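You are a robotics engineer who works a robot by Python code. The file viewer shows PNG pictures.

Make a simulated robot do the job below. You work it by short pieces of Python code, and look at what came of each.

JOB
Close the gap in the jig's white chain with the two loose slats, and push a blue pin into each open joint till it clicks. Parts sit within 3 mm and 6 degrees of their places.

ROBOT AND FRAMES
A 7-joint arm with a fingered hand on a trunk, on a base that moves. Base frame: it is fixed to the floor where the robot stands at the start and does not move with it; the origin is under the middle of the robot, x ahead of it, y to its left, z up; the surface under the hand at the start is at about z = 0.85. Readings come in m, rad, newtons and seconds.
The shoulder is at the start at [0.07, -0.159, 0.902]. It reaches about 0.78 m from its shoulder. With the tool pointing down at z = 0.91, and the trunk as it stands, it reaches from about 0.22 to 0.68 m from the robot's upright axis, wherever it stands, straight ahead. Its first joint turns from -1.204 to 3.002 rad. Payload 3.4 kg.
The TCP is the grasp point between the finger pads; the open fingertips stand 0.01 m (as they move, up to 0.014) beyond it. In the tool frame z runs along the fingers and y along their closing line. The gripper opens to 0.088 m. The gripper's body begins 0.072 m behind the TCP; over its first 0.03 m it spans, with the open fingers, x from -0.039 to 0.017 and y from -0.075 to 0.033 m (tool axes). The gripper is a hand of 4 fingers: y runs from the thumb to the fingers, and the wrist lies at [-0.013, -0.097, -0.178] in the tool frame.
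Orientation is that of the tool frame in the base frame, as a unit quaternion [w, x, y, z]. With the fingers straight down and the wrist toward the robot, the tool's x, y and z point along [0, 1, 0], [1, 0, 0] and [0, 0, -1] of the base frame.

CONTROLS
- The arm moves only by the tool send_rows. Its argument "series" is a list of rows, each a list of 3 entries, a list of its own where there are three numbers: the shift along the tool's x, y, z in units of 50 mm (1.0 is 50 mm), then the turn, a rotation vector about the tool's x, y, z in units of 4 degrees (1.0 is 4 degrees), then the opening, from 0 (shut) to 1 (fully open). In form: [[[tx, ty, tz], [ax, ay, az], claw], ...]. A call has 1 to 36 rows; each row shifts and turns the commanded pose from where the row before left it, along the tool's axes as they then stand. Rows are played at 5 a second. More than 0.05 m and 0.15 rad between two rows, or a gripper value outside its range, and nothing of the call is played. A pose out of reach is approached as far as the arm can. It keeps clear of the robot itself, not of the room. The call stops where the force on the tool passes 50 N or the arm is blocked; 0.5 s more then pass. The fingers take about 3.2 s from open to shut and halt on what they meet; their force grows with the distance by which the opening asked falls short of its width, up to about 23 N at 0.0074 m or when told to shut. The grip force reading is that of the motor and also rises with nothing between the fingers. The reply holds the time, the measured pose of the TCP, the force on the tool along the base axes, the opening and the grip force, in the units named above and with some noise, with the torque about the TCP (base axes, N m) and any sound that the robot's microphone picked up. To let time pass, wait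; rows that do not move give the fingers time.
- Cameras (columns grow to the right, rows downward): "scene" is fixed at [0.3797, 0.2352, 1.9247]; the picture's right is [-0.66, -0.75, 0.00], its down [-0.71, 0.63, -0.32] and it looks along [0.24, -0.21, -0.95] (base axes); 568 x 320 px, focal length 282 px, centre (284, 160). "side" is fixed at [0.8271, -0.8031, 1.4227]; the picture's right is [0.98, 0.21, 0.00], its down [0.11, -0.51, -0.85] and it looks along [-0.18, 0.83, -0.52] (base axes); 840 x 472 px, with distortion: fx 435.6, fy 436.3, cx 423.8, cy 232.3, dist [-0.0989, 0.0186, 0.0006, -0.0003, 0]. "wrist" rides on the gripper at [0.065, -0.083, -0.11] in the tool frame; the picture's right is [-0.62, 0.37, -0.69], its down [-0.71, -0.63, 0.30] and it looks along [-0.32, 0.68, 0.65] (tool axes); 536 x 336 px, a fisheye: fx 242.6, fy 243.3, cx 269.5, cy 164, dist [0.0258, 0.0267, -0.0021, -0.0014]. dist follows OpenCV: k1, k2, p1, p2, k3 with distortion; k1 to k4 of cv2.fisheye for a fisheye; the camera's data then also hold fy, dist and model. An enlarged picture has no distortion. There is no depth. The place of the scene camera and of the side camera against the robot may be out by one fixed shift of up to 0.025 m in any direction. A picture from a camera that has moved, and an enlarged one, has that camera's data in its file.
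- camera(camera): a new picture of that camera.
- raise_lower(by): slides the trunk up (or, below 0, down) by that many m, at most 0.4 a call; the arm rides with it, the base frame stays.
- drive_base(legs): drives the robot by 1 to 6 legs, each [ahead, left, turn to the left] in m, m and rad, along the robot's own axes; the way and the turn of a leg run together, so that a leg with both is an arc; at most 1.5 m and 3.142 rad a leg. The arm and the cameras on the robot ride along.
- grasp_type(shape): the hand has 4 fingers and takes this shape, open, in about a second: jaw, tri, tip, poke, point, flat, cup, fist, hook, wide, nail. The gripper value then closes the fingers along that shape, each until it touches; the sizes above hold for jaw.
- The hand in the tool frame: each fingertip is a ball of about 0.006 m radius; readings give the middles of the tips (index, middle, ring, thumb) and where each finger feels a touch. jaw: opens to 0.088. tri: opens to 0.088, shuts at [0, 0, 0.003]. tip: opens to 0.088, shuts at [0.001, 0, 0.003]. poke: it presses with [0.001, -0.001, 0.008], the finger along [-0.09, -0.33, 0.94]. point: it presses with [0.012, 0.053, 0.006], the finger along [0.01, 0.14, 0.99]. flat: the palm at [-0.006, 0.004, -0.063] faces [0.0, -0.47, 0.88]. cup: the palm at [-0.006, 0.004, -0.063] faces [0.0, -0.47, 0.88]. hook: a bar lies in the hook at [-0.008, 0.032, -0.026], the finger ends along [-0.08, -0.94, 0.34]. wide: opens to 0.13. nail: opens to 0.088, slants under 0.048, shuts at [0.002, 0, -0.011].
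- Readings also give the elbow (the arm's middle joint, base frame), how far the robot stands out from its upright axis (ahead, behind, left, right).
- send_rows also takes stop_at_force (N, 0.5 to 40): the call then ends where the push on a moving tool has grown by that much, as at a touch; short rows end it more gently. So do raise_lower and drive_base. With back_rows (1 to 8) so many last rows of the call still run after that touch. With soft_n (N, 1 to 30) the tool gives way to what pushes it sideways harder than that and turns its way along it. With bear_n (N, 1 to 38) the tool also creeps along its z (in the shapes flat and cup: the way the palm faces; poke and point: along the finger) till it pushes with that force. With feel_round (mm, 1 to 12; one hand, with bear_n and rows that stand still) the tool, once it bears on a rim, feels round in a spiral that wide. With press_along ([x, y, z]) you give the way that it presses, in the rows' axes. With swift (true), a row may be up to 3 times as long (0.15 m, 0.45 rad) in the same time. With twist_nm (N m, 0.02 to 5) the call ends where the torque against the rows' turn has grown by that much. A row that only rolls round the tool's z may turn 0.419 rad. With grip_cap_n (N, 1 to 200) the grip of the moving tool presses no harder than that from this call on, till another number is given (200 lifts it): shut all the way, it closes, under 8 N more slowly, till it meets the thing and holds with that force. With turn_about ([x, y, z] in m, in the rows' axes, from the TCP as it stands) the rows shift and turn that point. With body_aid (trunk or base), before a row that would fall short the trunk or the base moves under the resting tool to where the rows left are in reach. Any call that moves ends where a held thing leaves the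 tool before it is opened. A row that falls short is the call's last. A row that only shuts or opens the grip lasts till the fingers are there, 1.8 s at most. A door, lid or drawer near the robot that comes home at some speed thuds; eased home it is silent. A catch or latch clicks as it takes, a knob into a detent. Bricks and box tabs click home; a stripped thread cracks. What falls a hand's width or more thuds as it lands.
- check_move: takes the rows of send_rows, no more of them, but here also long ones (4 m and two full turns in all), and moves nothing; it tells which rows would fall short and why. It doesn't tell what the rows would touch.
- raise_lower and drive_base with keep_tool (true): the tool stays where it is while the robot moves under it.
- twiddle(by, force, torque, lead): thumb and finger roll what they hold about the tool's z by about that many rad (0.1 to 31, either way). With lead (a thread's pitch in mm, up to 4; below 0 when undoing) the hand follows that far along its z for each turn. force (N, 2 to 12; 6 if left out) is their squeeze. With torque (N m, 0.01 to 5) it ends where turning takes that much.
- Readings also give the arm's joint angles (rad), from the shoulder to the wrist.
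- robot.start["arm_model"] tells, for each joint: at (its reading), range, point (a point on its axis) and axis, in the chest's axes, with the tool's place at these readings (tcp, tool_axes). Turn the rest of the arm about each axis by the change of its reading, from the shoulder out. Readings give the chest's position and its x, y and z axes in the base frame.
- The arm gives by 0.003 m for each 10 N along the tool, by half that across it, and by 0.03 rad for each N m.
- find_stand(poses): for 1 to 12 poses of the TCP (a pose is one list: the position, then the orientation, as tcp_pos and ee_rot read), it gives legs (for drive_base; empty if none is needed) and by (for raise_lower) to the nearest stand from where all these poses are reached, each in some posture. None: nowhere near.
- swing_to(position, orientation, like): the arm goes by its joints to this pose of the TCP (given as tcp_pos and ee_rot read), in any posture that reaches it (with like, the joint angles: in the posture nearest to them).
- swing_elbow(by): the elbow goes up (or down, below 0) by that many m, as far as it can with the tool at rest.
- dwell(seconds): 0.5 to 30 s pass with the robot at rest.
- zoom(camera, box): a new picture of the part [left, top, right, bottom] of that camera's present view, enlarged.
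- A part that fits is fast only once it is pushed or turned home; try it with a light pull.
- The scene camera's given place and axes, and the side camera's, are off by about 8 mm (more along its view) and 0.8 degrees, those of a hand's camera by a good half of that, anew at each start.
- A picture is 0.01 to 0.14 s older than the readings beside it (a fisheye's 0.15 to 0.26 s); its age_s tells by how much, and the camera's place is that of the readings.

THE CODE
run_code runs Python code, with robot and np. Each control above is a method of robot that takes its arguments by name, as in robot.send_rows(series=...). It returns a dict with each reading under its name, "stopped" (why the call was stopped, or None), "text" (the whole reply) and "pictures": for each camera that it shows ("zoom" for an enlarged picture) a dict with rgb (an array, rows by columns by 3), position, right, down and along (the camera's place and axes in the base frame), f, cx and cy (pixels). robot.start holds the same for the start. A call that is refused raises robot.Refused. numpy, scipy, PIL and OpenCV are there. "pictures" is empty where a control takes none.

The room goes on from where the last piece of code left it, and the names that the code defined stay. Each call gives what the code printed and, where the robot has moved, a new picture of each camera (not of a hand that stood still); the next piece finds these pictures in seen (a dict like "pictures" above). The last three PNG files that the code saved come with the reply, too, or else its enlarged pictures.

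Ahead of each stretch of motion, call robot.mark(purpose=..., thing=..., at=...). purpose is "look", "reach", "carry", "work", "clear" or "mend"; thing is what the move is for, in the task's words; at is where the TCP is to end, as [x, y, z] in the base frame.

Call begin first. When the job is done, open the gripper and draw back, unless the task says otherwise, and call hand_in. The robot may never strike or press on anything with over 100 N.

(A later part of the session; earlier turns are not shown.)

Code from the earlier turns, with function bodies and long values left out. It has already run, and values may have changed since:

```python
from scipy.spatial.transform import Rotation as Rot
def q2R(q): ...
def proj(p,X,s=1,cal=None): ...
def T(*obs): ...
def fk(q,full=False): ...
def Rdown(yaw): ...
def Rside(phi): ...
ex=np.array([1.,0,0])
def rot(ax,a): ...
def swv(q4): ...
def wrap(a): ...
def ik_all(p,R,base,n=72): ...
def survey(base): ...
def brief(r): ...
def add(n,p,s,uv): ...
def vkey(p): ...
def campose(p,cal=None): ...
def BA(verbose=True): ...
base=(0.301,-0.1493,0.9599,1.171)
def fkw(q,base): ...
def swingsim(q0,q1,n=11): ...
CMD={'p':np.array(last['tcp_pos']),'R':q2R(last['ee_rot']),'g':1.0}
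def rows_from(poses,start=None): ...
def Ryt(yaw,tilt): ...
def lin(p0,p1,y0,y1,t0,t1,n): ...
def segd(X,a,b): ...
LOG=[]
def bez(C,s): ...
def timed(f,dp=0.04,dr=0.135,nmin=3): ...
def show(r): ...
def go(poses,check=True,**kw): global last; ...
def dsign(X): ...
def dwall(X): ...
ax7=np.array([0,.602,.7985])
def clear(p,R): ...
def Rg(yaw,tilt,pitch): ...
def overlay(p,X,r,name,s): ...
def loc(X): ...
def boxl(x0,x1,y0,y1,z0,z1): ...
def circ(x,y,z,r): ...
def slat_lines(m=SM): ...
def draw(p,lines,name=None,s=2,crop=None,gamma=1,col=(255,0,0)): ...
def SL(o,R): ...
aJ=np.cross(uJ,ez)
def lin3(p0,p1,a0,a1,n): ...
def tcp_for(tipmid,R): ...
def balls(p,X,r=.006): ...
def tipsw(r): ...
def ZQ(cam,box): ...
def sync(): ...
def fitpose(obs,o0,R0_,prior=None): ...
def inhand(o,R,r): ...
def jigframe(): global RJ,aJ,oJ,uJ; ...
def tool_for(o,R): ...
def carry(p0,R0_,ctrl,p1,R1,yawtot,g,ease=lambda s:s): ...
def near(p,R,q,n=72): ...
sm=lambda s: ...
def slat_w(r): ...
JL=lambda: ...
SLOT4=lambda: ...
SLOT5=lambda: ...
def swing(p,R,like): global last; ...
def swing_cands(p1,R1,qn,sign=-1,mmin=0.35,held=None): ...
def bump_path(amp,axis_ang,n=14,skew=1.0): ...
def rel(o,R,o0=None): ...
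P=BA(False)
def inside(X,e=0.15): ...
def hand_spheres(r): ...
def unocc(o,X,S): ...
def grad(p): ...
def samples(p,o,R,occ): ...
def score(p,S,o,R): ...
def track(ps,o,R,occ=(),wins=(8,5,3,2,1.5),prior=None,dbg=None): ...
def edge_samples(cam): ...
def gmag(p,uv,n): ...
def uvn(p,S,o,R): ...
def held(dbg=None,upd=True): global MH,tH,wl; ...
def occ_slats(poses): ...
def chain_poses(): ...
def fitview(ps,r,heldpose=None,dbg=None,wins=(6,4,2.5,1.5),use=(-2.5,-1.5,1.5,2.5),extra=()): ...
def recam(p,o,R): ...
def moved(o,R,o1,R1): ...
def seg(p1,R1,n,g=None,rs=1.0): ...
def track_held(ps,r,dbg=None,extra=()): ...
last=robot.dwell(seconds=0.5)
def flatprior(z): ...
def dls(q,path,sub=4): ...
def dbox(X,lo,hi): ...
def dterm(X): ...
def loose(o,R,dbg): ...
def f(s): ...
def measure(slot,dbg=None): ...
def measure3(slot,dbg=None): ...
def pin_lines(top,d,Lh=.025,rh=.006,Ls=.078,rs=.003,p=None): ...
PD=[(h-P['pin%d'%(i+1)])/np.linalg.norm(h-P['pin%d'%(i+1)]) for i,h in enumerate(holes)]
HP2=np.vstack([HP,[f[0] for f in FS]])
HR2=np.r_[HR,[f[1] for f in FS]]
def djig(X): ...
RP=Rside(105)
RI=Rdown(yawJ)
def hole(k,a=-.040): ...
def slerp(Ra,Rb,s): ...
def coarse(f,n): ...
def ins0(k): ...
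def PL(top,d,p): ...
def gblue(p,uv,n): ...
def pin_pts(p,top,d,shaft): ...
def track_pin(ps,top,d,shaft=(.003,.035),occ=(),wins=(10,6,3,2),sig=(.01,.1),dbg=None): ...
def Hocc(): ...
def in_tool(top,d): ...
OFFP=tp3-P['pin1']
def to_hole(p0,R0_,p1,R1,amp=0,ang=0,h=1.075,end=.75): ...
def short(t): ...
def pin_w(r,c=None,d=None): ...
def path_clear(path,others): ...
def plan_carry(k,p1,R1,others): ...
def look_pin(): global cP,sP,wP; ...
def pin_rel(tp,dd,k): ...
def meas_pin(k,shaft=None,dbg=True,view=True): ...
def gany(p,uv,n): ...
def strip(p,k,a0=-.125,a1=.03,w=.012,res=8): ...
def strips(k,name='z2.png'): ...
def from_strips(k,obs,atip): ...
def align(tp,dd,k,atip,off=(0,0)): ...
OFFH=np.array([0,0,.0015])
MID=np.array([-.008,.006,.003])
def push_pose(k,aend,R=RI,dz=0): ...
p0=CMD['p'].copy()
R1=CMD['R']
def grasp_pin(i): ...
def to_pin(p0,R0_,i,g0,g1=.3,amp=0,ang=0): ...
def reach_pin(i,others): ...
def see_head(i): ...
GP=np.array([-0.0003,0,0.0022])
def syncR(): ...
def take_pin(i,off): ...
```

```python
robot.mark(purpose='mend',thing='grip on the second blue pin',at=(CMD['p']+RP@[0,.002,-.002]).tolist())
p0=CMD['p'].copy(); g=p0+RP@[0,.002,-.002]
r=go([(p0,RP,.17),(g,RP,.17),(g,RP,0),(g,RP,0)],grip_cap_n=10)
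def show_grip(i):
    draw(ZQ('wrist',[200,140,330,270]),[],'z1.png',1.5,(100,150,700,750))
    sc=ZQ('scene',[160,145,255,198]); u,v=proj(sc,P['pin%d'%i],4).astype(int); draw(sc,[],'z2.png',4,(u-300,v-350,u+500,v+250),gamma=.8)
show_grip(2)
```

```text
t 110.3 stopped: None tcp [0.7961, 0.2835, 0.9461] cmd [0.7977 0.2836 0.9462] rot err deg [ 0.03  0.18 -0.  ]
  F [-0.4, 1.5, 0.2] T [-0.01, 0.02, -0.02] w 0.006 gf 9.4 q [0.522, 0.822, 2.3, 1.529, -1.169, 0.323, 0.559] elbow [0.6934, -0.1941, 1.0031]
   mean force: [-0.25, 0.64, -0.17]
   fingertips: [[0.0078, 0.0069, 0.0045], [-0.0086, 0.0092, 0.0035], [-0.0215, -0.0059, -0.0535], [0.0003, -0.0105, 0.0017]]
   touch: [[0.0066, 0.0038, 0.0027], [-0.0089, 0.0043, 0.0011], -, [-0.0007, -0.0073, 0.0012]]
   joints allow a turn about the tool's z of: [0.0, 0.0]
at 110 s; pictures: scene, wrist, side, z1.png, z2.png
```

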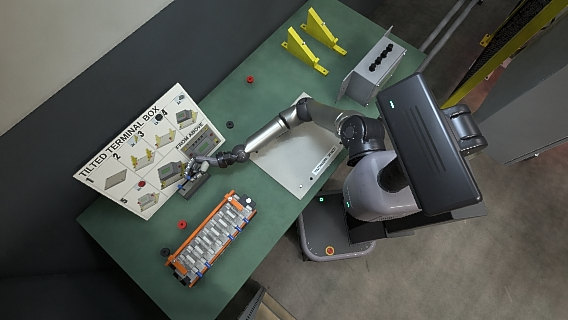

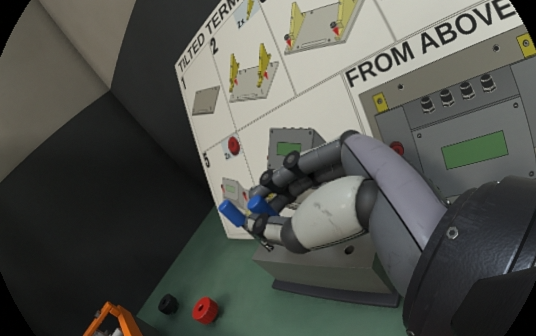

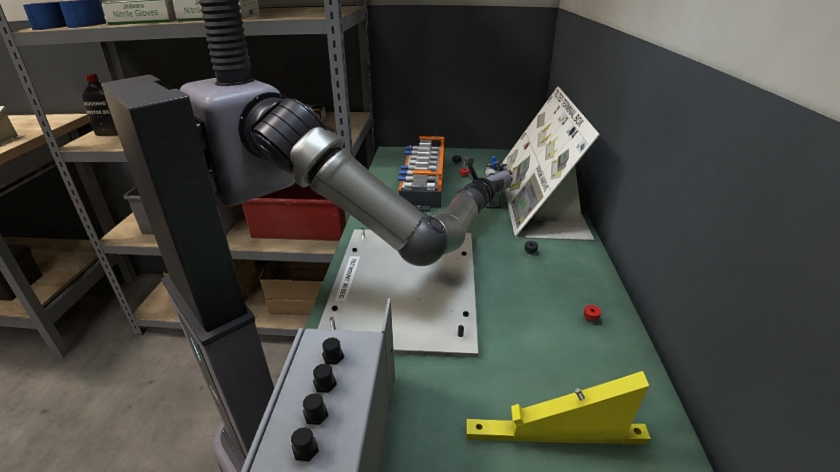

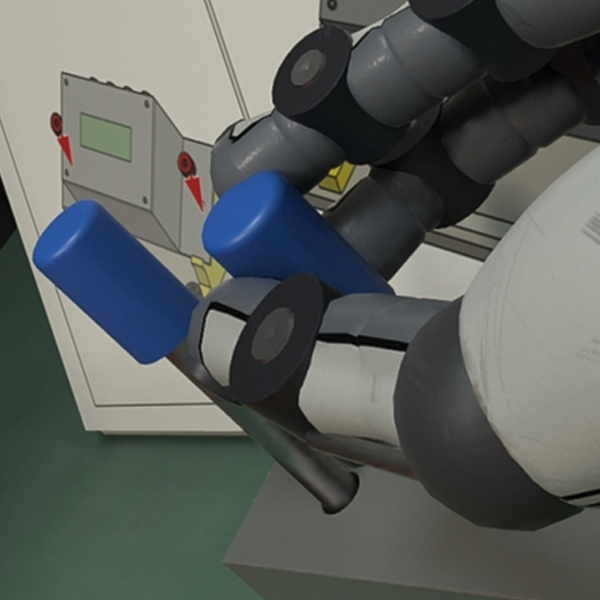

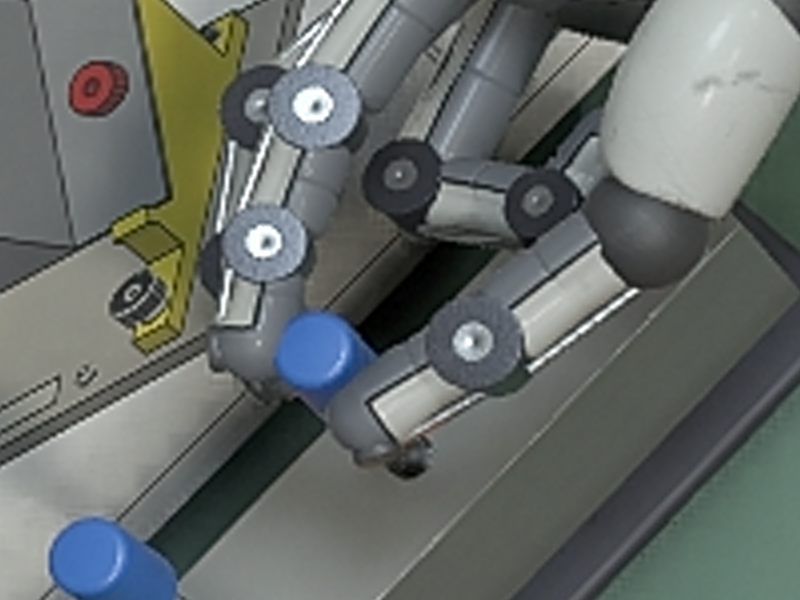

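```python
robot.mark(purpose='carry',thing='second blue pin',at=ins0(0).tolist())
p0=CMD['p'].copy(); dxy=np.array([0,.0018,0])
r=go([(p0+dxy*min(1,z/.012)+[0,0,z],RP,0) for z in(.004,.012,.024,.038,.052)])
PH=[np.array([.011,-.001,.001]),np.array([-1.,0,0])]
w11=ZQ('wrist',[225,170,365,310]); _=draw(w11,pin_lines(*pin_w(last),.0215,.00585,p=w11),'z1.png',1.5)
```

```text
t 111.9 stopped: None tcp [0.7969, 0.2861, 0.9984] cmd [0.7977 0.2854 0.9982] rot err deg [-0.06  0.05 -0.  ]
  F [0.1, -0.8, -0.9] T [0.01, -0.01, 0.01] w 0.006 gf 10.2 q [0.705, 0.951, 2.133, 1.656, -0.827, 0.398, 0.374] elbow [0.7192, -0.1983, 1.0393]
   fingertips: [[0.0069, 0.0069, 0.0039], [-0.0086, 0.0092, 0.0035], [-0.0206, -0.0036, -0.0552], [-0.0014, -0.0104, 0.002]]
   touch: [[0.0065, 0.0041, 0.0028], [-0.0084, 0.0051, 0.0023], -, [0.0002, -0.0068, 0.0018]]
   joints allow a turn about the tool's z of: [0.873, -1.745]
at 112 s; pictures: scene, wrist, side, z1.png
```

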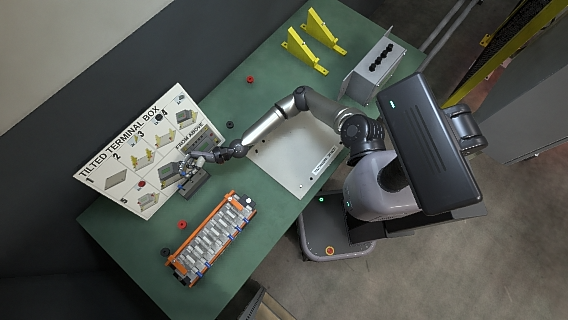

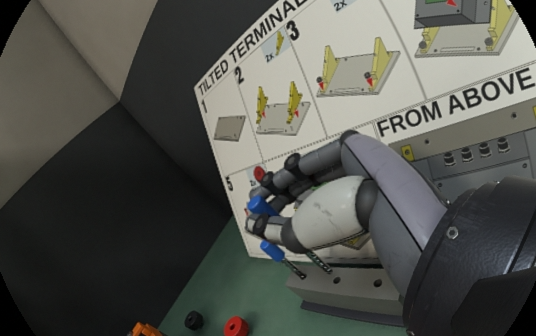

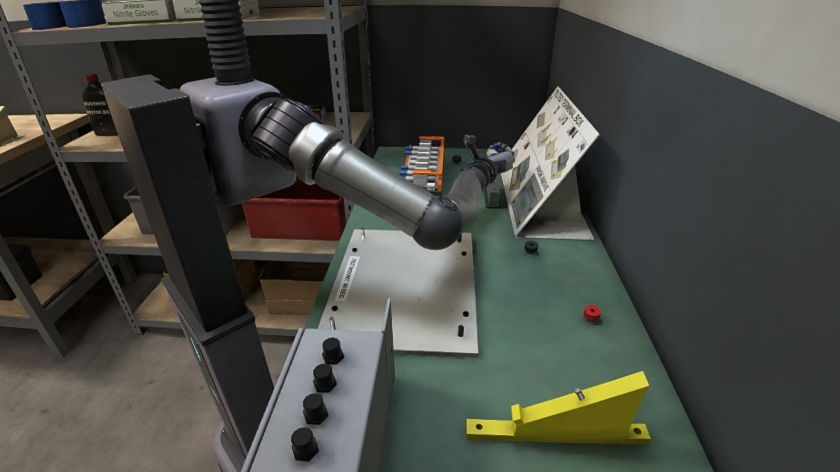

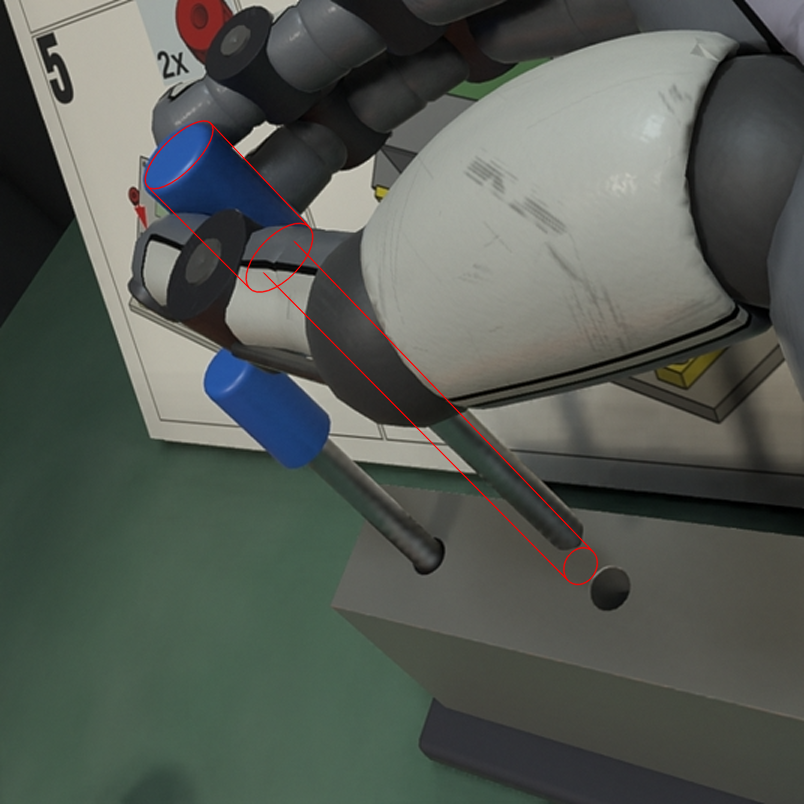

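```python
import inspect
k=0
p1=ins0(0)-aJ*.002
robot.mark(purpose='carry',thing='second blue pin',at=p1.tolist())
path=plan_carry(0,p1,RI,[3])
print(len(path))
```

```text
0 0 OK [ 2.27 -0.34  0.51  1.68  0.46  0.09 -0.71] 0.06 [0.51 0.05 1.32]
6 0 OK [ 2.29 -0.38  0.48  1.68 -0.01  0.08 -0.2 ] 0.02 [0.49 0.05 1.32]
6 90 OK [ 2.29 -0.37  0.49  1.68  0.12  0.08 -0.35] 0.03 [0.5  0.05 1.32]
12 0 OK [ 2.32 -0.4   0.44  1.68 -0.56  0.1   0.4 ] 0.0 [0.49 0.05 1.32]
12 90 row 19: the arm would meet the robot's b [ 2.31 -0.4   0.46  1.68 -0.33  0.08  0.15] 0.0 [0.49 0.05 1.32]
12 45 OK [ 1.58  0.23  1.3   1.68 -2.12 -0.85  0.96] 0.63 [0.66 0.02 1.17]
16 0 OK [ 2.02 -0.02  0.82  1.68 -1.97 -0.42  1.32] 0.38 [0.6  0.05 1.27]
[61. 37. 57. 70. 32.] [19. -3. -4.]
22
at 112 s; pictures: scene, wrist, side
```

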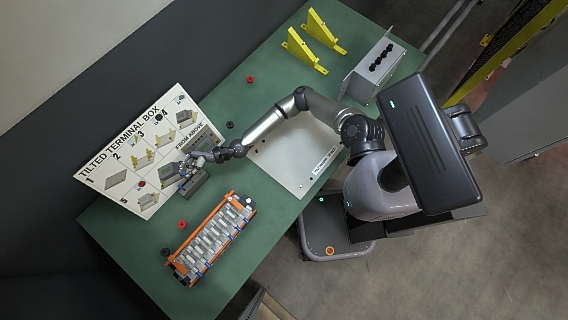

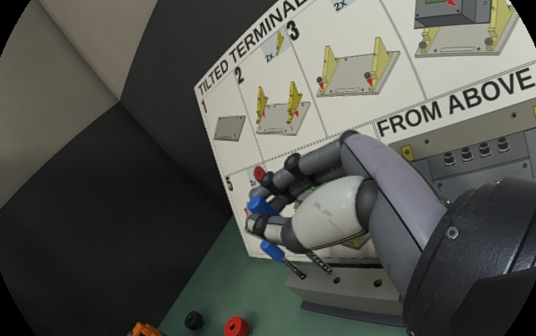

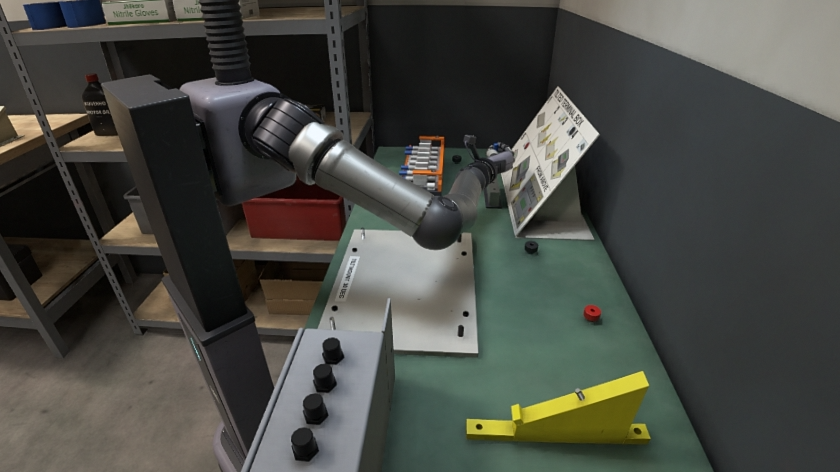

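```python
for p,R,g in path[-6:]:
    tip=p+R@(PH[0]+PH[1]*.1025); print(np.round(p,4), np.round(RJ.T@(tip-hole(0))*1000,1), np.round(R@PH[1],2))
```

```text
[0.4913 0.316  1.0019] [ 32.8 -30.9  76.7] [ 0.99  0.02 -0.17]
[0.475  0.3187 0.9894] [ 18.9 -19.6  72.8] [ 0.99  0.09 -0.07]
[0.4601 0.3215 0.9736] [ 5.1 -9.1 63.5] [ 0.99  0.15 -0.  ]
[0.4452 0.3252 0.9443] [-9.1 -3.2 34.1] [ 0.99  0.15 -0.  ]
[0.4418 0.3267 0.9224] [-12.2  -1.2  12.3] [ 0.99  0.15 -0.  ]
[0.4422 0.327  0.9113] [-11.8  -1.    1.2] [ 0.99  0.15 -0.  ]
at 112 s; pictures: none, as the robot has not moved
```

```python
p1=ins0(0)-aJ*.002+[0,0,.004]
robot.mark(purpose='carry',thing='second blue pin',at=p1.tolist())
path=timed(to_hole(CMD['p'].copy(),CMD['R'].copy(),p1,RI,16,0),dp=.035,dr=.125)
print(path_clear(path,[3])[:-3].min(0))
r=go(path+[path[-1]])
look_pin(); strips(0)
draw(wP,[],'z1.png',1)
```

```text
[61. 41. 57. 72. 32.]
t 117.2 stopped: None tcp [0.4388, 0.3271, 0.918] cmd [0.4422 0.327  0.9153] rot err deg [-0.14  0.33 -0.24]
  F [-0.6, 0.0, -0.2] T [0.02, 0.0, 0.0] w 0.0055 gf 10.2 q [2.056, -0.037, 0.805, 1.691, -1.927, -0.403, 1.325] elbow [0.592, 0.0459, 1.2828]
   fingertips: [[0.0083, 0.0061, 0.004], [-0.0086, 0.0092, 0.0035], [-0.0207, -0.0028, -0.0555], [-0.0014, -0.0104, 0.002]]
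   touch: [[0.0076, 0.0028, 0.0028], [-0.0086, 0.0052, 0.0024], -, [-0.002, -0.0069, 0.0006]]
   joints allow a turn about the tool's z of: [1.396, -0.175]
at 117 s; pictures: scene, wrist, side, z2.png, z1.png
```

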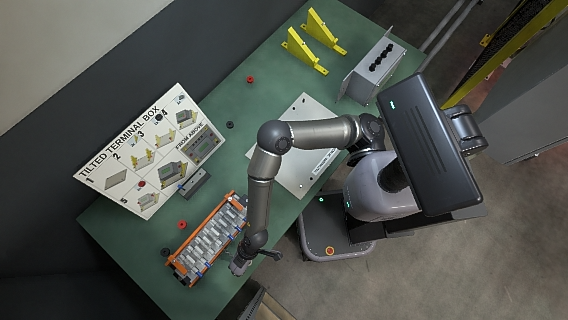

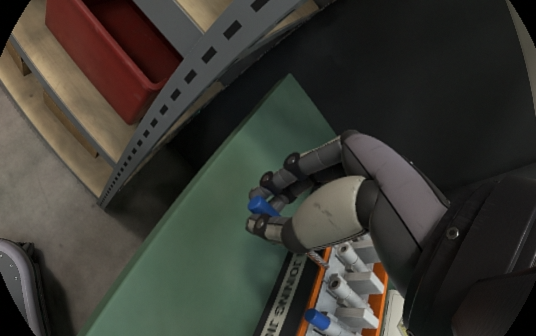

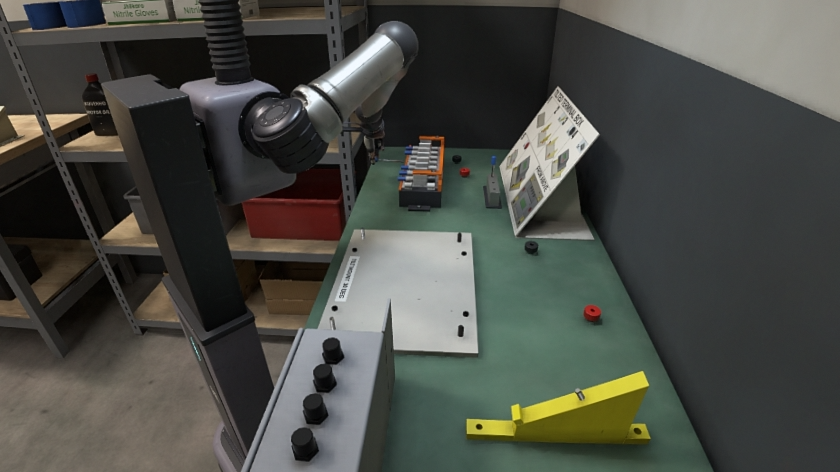

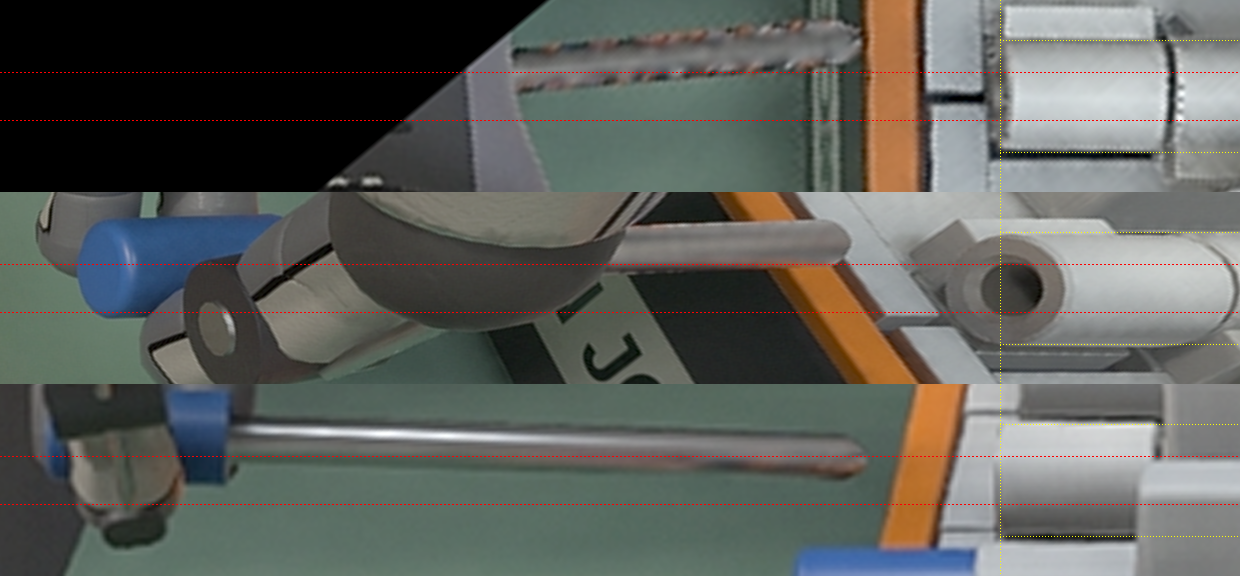

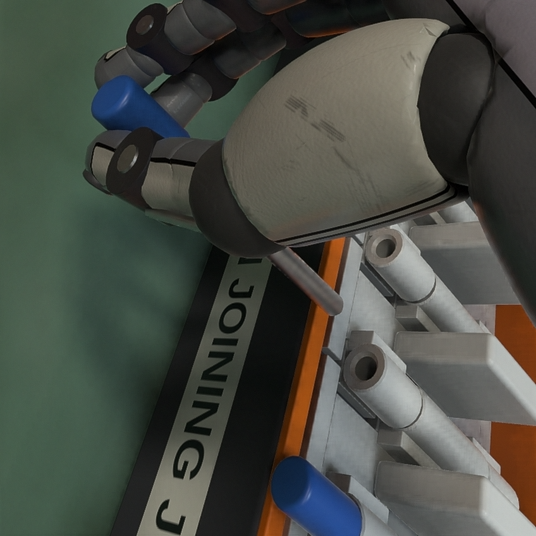

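```python
tp,dd=from_strips(0,[(0,520,70,95),(0,830,42.5,95),(1,110,269.5,288.5),(1,640,247,288.5),(1,820,243,288.5),(2,240,437,480.5),(2,840,458,480.5)],845)
print(PH)
p1,R1=align(tp,dd,0,-.005); print(p1,p1-CMD['p'],np.degrees(Rot.from_matrix(R1@CMD['R'].T).as_rotvec()))
print(short(robot.check_move(series=rows_from(seg(p1,R1,3,rs=1.5)+[(p1+aJ*.045,R1,0)]))['text']))
```

```text
tip rel hole mm [-19.37   6.85   0.24] head end [-118.58   -3.03    8.05] yaw,pitch deg [ 5.66 -4.47]
[array([ 0.0119, -0.0037,  0.0009]), array([-0.9921,  0.103 ,  0.0719])]
[0.4555 0.3308 0.9082] [ 0.0134  0.0039 -0.0071] [ 0.6721 -4.4357 -5.6742]
OK
at 117 s; pictures: scene, wrist, side
```

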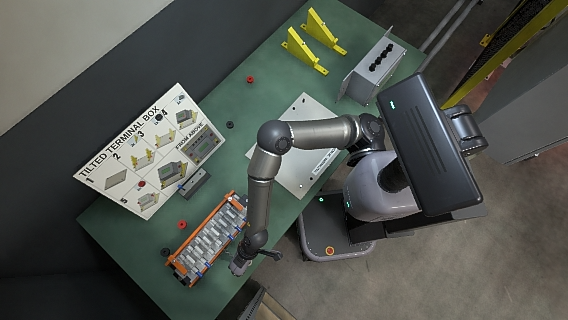

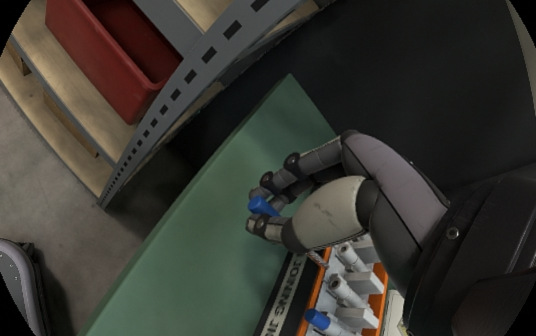

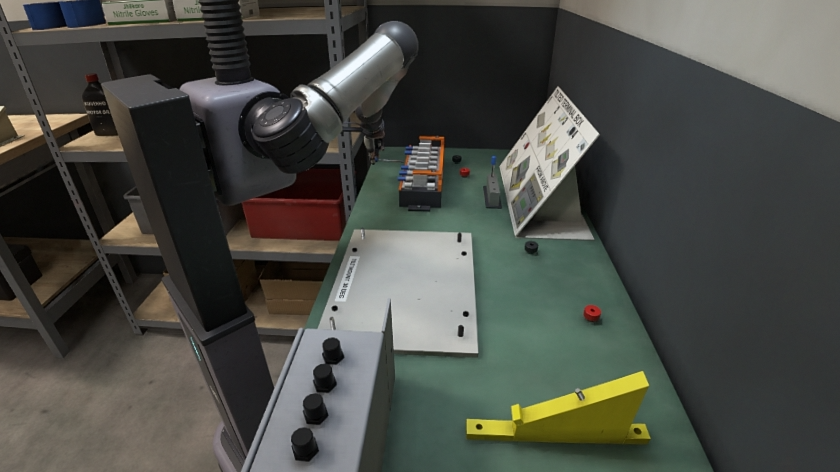

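```python
robot.mark(purpose='work',thing='second blue pin into the middle joint',at=(p1+aJ*.044).tolist())
S=seg(p1,R1,3,rs=1.0)
r=go(S+[S[-1]],stop_at_force=3)
look_pin(); strips(0)
```

```text
t 119.1 stopped: None tcp [0.4536, 0.3313, 0.908] cmd [0.4555 0.3308 0.9082] rot err deg [-0.12  0.34  0.04]
  F [0.2, -0.6, 0.1] T [-0.01, 0.0, -0.02] w 0.0056 gf 10.0 q [2.04, -0.063, 0.801, 1.686, -2.023, -0.527, 1.459] elbow [0.5864, 0.0505, 1.2786]
   fingertips: [[0.0083, 0.0061, 0.004], [-0.0066, 0.0094, 0.0031], [-0.0207, -0.0028, -0.0555], [0.0002, -0.0107, 0.0022]]
   touch: [[0.0073, 0.0028, 0.0015], [-0.008, 0.0046, 0.0014], -, [-0.0001, -0.0077, 0.0026]]
   joints allow a turn about the tool's z of: [1.222, -0.175]
at 119 s; pictures: scene, wrist, side, z2.png
```

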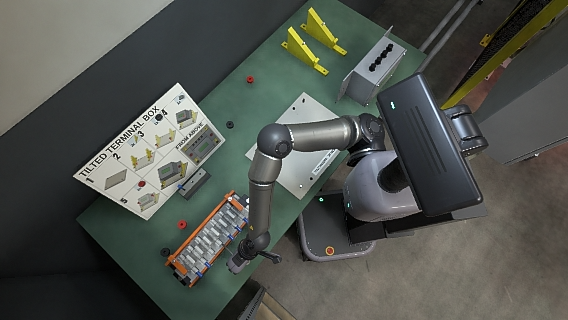

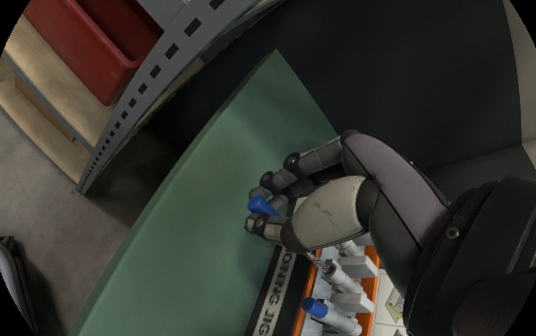

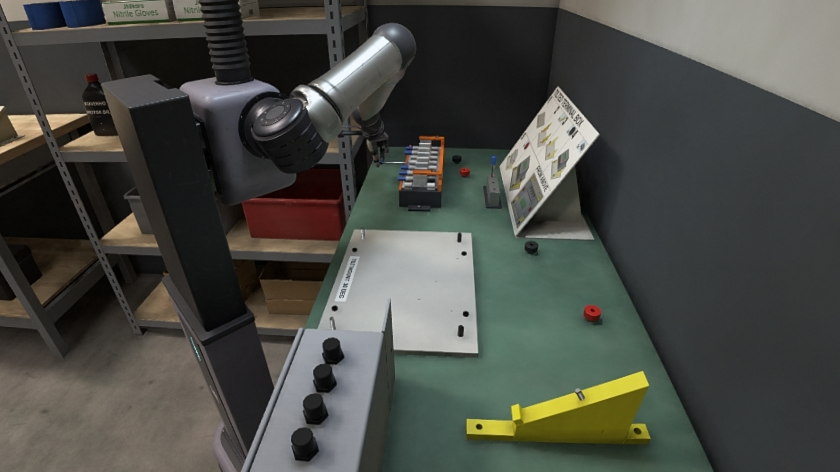

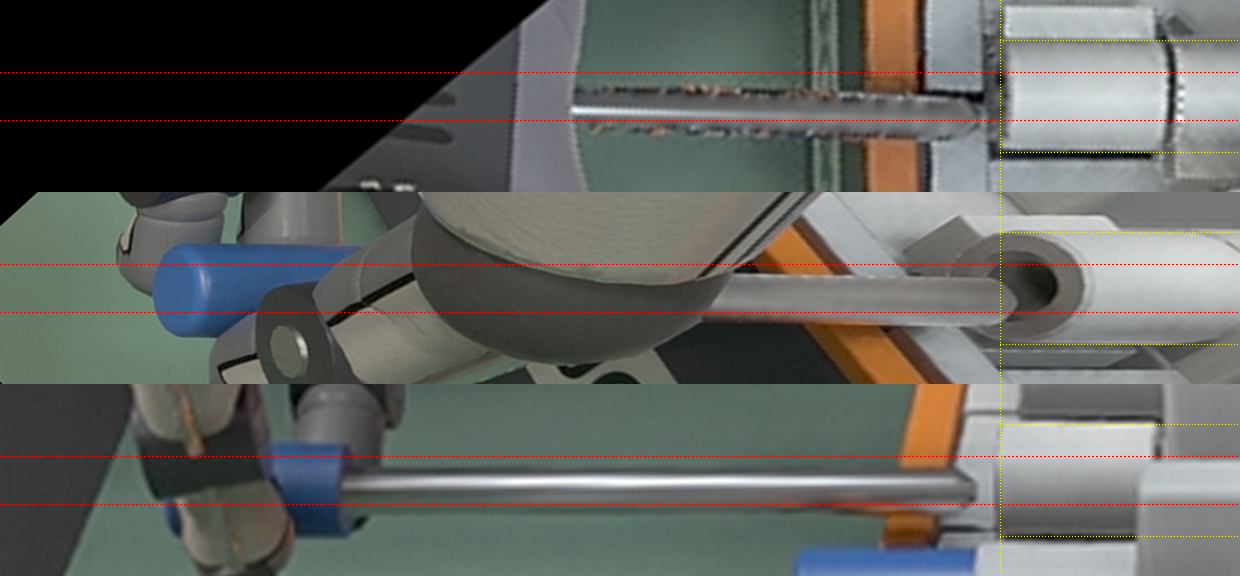

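```python
tp,dd=from_strips(0,[(0,590,110,95),(0,950,118,95),(1,185,290,285.5),(1,760,297.5,285.5),(1,980,302.5,285.5),(2,350,490,480.5),(2,940,491.5,480.5)],955)
print(PH)
p1,R1=align(tp,dd,0,-.0035); print(p1,p1-CMD['p'],np.degrees(Rot.from_matrix(R1@CMD['R'].T).as_rotvec()))
look_pin(); strips(0)
```

```text
tip rel hole mm [-5.62 -2.82 -0.13] head end [-105.59   -0.18   -1.02] yaw,pitch deg [-1.51  0.51]
[array([ 0.0138, -0.0041, -0.0011]), array([-0.9954,  0.0719,  0.0631])]
[0.4574 0.3317 0.9091] [0.0019 0.0009 0.0009] [-0.0765  0.5048  1.509 ]
at 119 s; pictures: z2.png
```

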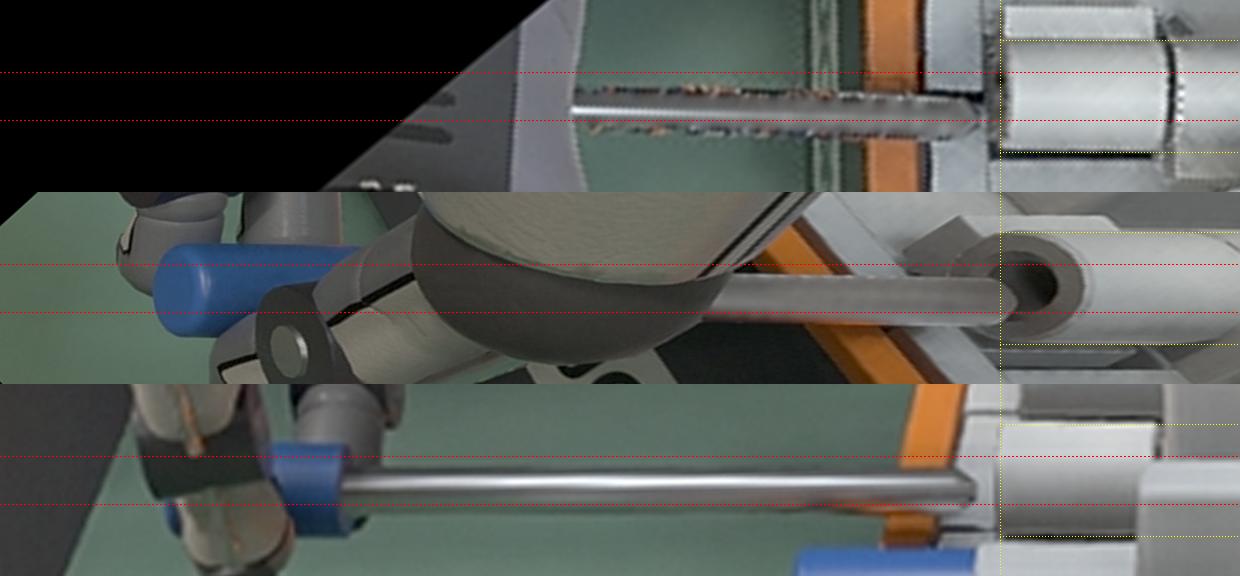

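```python
p1,R1=align(tp,dd,0,-.0045)
S=seg(p1,R1,1)+[(p1+aJ*d,R1,0) for d in (.001,.003,.006,.010,.014,.014)]
r=go(S,stop_at_force=3.5)
look_pin(); strips(0)
```

```text
t 121.1 stopped: None tcp [0.4681, 0.3344, 0.9099] cmd [0.4703 0.3336 0.9091] rot err deg [ 0.13 -0.04 -0.09]
  F [0.5, 0.3, 0.1] T [0.03, -0.01, -0.02] w 0.0056 gf 10.6 q [2.044, -0.037, 0.775, 1.672, -2.002, -0.473, 1.395] elbow [0.5958, 0.0468, 1.2788]
   fingertips: [[0.0083, 0.0061, 0.004], [-0.0066, 0.0094, 0.0031], [-0.0207, -0.0028, -0.0555], [0.0002, -0.0107, 0.0022]]
   touch: [[0.0083, 0.0032, 0.0023], [-0.0077, 0.0049, 0.0022], -, [0.0, -0.0069, 0.0021]]
   joints allow a turn about the tool's z of: [1.396, -0.175]
at 121 s; pictures: scene, wrist, side, z2.png
```

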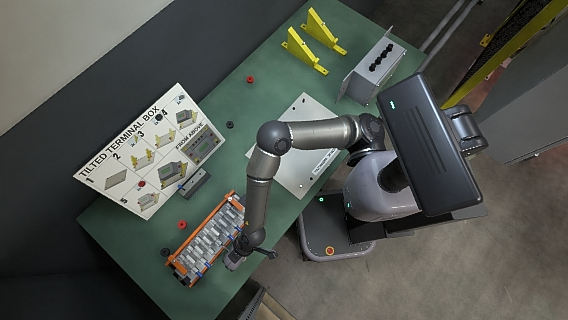

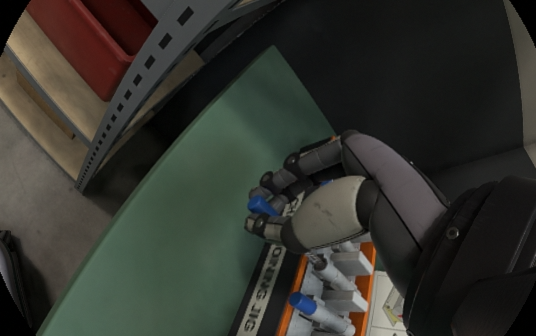

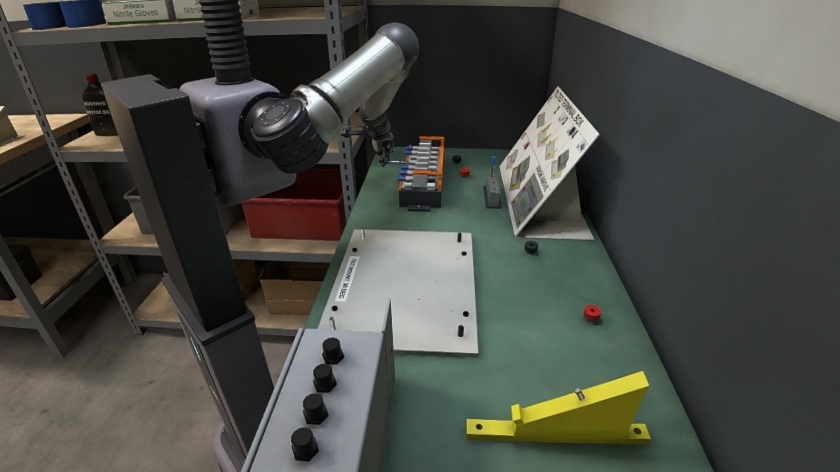

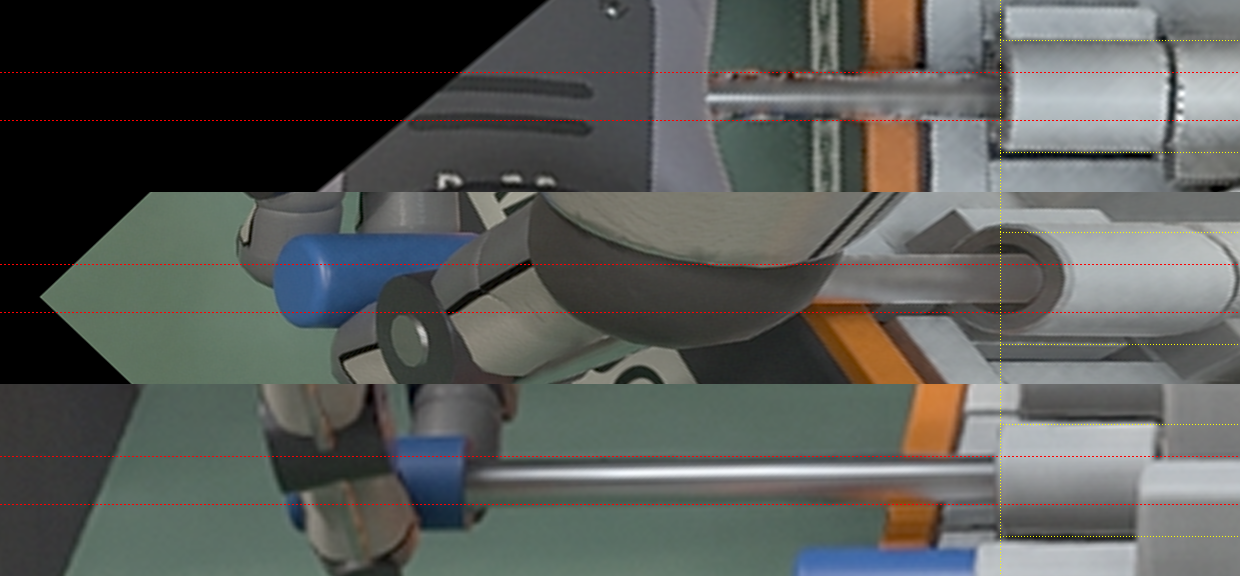

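```python
p1,R1=CMD['p'].copy(),CMD['R'].copy()
S=[(p1+aJ*d,R1,0) for d in (.005,.010,.015,.020,.024,.027,.027)]
r=go(S,stop_at_force=3.5)
look_pin(); strips(0)
```

```text
t 123.0 stopped: stopped in row 7: the force on the tool changed by as much as was asked; the commanded pose now lies on the row's line, as far along as the tool got tcp [0.4917, 0.3382, 0.91] cmd [0.497  0.3377 0.9091] rot err deg [-0.11  0.18 -0.09]
  F [1.0, -0.5, 0.0] T [-0.03, 0.0, 0.01] w 0.0045 gf 9.4 q [2.046, -0.007, 0.738, 1.648, -1.963, -0.421, 1.328] elbow [0.5986, 0.04, 1.2788]
   fingertips: [[0.0083, 0.0061, 0.004], [-0.0066, 0.0094, 0.0031], [-0.0207, -0.0028, -0.0555], [-0.0003, -0.0113, 0.0032]]
   touch: [[0.0076, 0.004, 0.0021], [-0.0068, 0.0049, 0.0019], -, [0.0006, -0.0063, 0.0022]]
   joints allow a turn about the tool's z of: [1.571, -0.175]
   stopped in row 7: the force on the tool changed by as much as was asked; the commanded pose now lies on the row's line, as far along as the tool got
at 123 s; pictures: scene, wrist, side, z2.png
```

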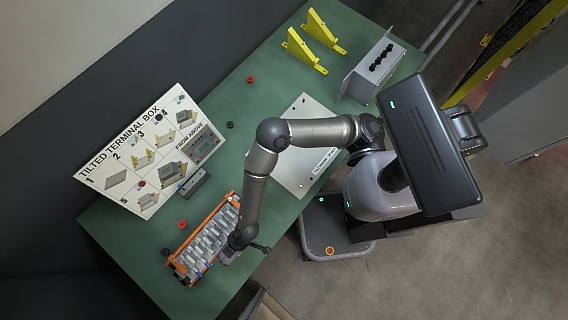

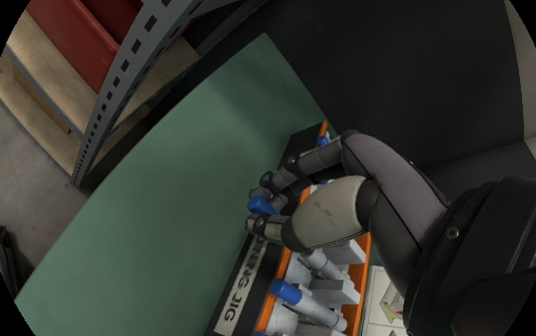

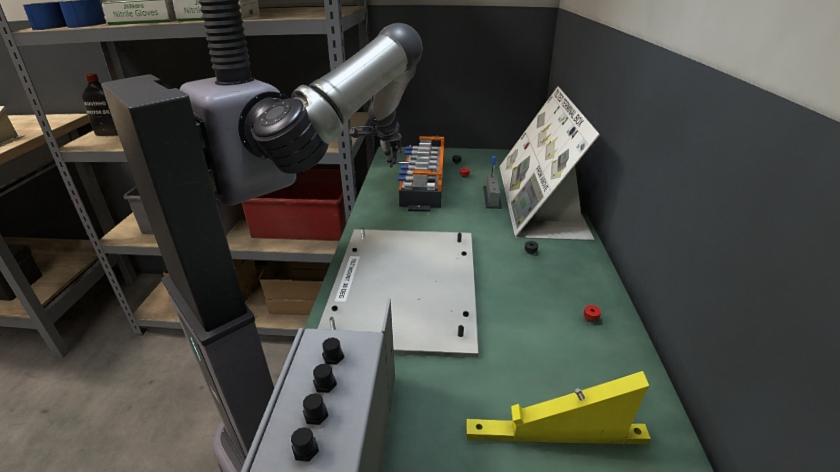

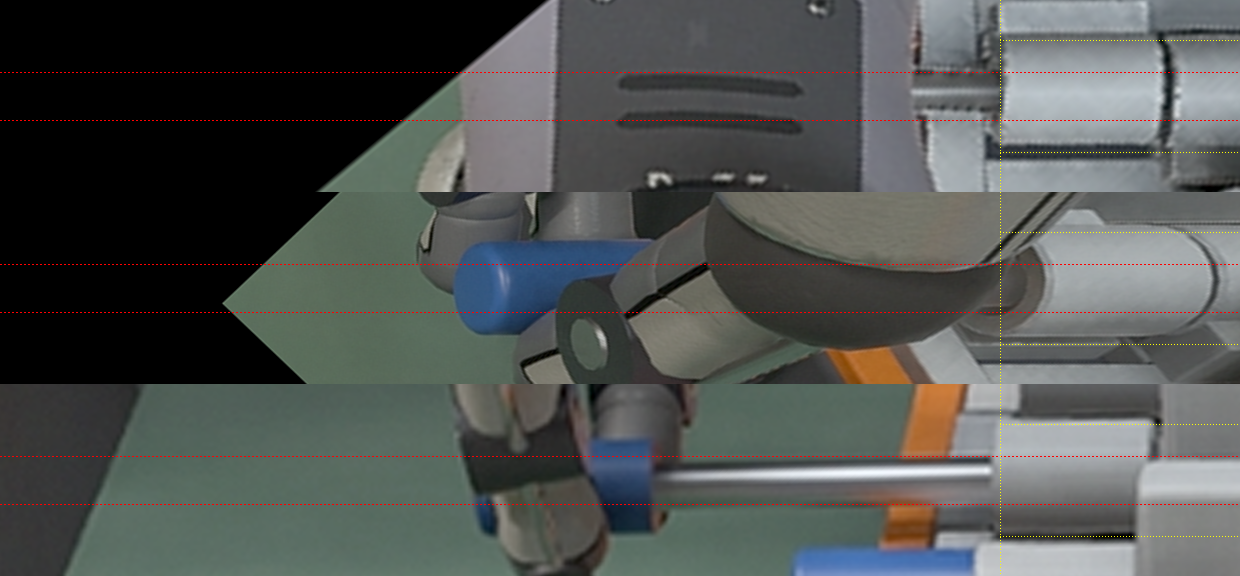

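```python
sc=ZQ('scene',[165,205,260,258]); sd=ZQ('side',[360,125,500,204])
draw(sc,[],'z1.png',2); draw(sd,[],'z3.png',1.5)
for L in LOG[-22:]:
    print(round(L['time'],1) if 'time' in L else '', np.round(L['tcp_pos'],4), L.get('stopped') and L['stopped'][:20])
print(MID,OFFH,push_pose(0,-.1005-.006,dz=-.001)+RJ@[0,.0025,.0028])
```

```text
[0.8057 0.2213 0.9445] None
 [0.8045 0.2473 0.9459] None
 [0.8022 0.2452 0.9467] None
 [0.8021 0.2457 0.9973] None
 [0.4477 0.2885 0.9122] None
 [0.459  0.2928 0.9147] None
 [0.4764 0.2951 0.9158] None
 [0.5061 0.3001 0.9158] stopped in row 9: th
 [0.531  0.3031 0.9185] None
 [0.4712 0.2878 0.911 ] None
 [0.4845 0.2908 0.9134] stopped in row 10: t
 [0.497  0.2933 0.915 ] None
 [0.5218 0.2968 0.9155] None
 [0.8026 0.2656 0.9503] None
 [0.7928 0.283  0.948 ] None
 [0.7933 0.2861 0.9471] None
 [0.7961 0.2835 0.9461] None
 [0.7969 0.2861 0.9984] None
 [0.4388 0.3271 0.918 ] None
 [0.4536 0.3313 0.908 ] None
 [0.4681 0.3344 0.9099] None
 [0.4917 0.3382 0.91  ] stopped in row 7: th
[-0.008  0.006  0.003] [0.     0.     0.0015] [0.4647 0.3268 0.9154]
at 123 s; pictures: z1.png, z3.png
```

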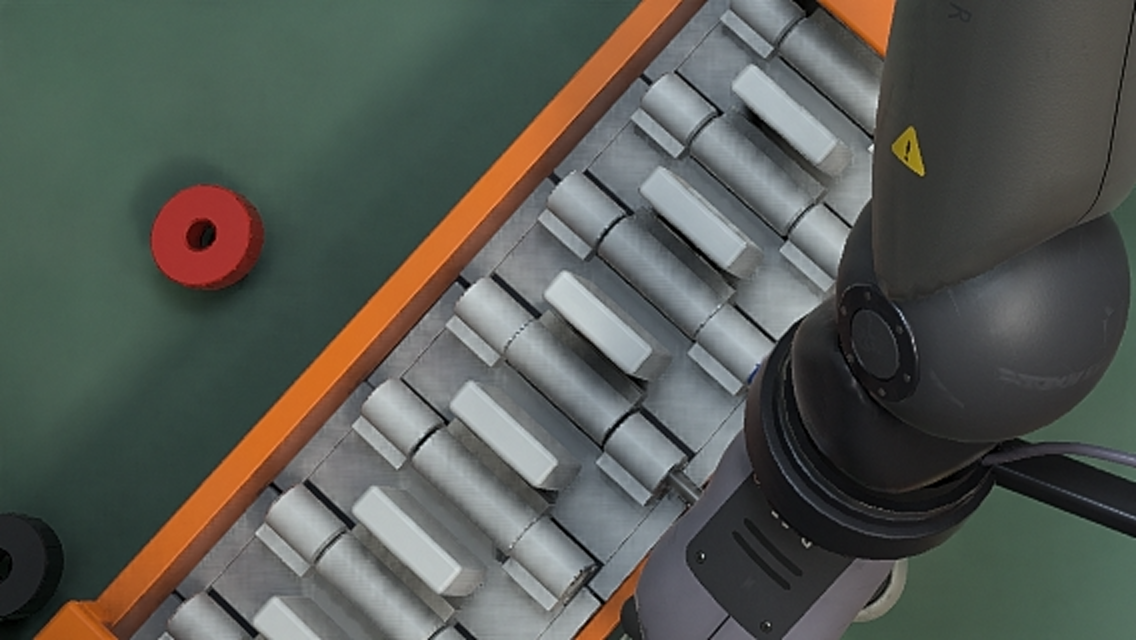

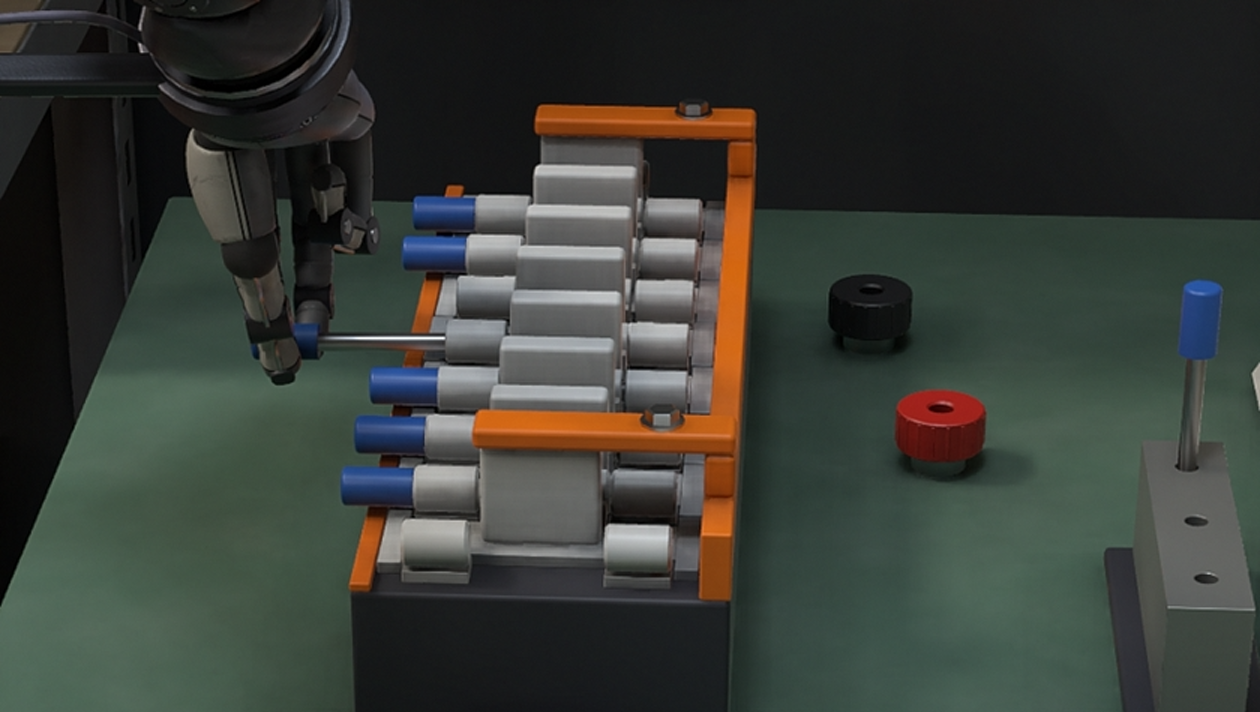

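```python
def behind(k,aend):
    p0,R0_=CMD['p'].copy(),CMD['R'].copy(); pb=push_pose(k,aend-.005,dz=-.001)+RJ@[0,.0025,.0023]
    d=(pb-p0)@RJ; print(d)
    S=[(p0,R0_,.25)]+[(p0+RJ@(d*np.array(f)),slerp(R0_,RI,s),g) for f,s,g in (((.25,0,.3),.2,.25),((.65,.05,.7),.6,.25),((.95,.3,1),.9,.22),((1,1,1),1,.1))]+[(pb,RI,0)]
    return go(S)
r=behind(0,-.1052)
look_pin(); strips(0)
```

```text
[-0.032  -0.0072  0.0049]
t 126.3 stopped: None tcp [0.4607, 0.3255, 0.9165] cmd [0.4611 0.3263 0.9149] rot err deg [ 0.01 -0.11 -0.13]
  F [-0.3, -0.2, -0.9] T [0.0, -0.06, 0.0] w 0.0 gf 2.6 q [2.059, 0.003, 0.77, 1.702, -1.95, -0.37, 1.312] elbow [0.604, 0.0377, 1.2835]
   fingertips: [[0.0064, 0.0001, 0.0029], [-0.0066, 0.0031, 0.0027], [-0.0207, -0.0058, -0.0488], [0.0002, -0.0042, 0.0022]]
   joints allow a turn about the tool's z of: [1.745, -0.175]
at 126 s; pictures: scene, wrist, side, z2.png
```

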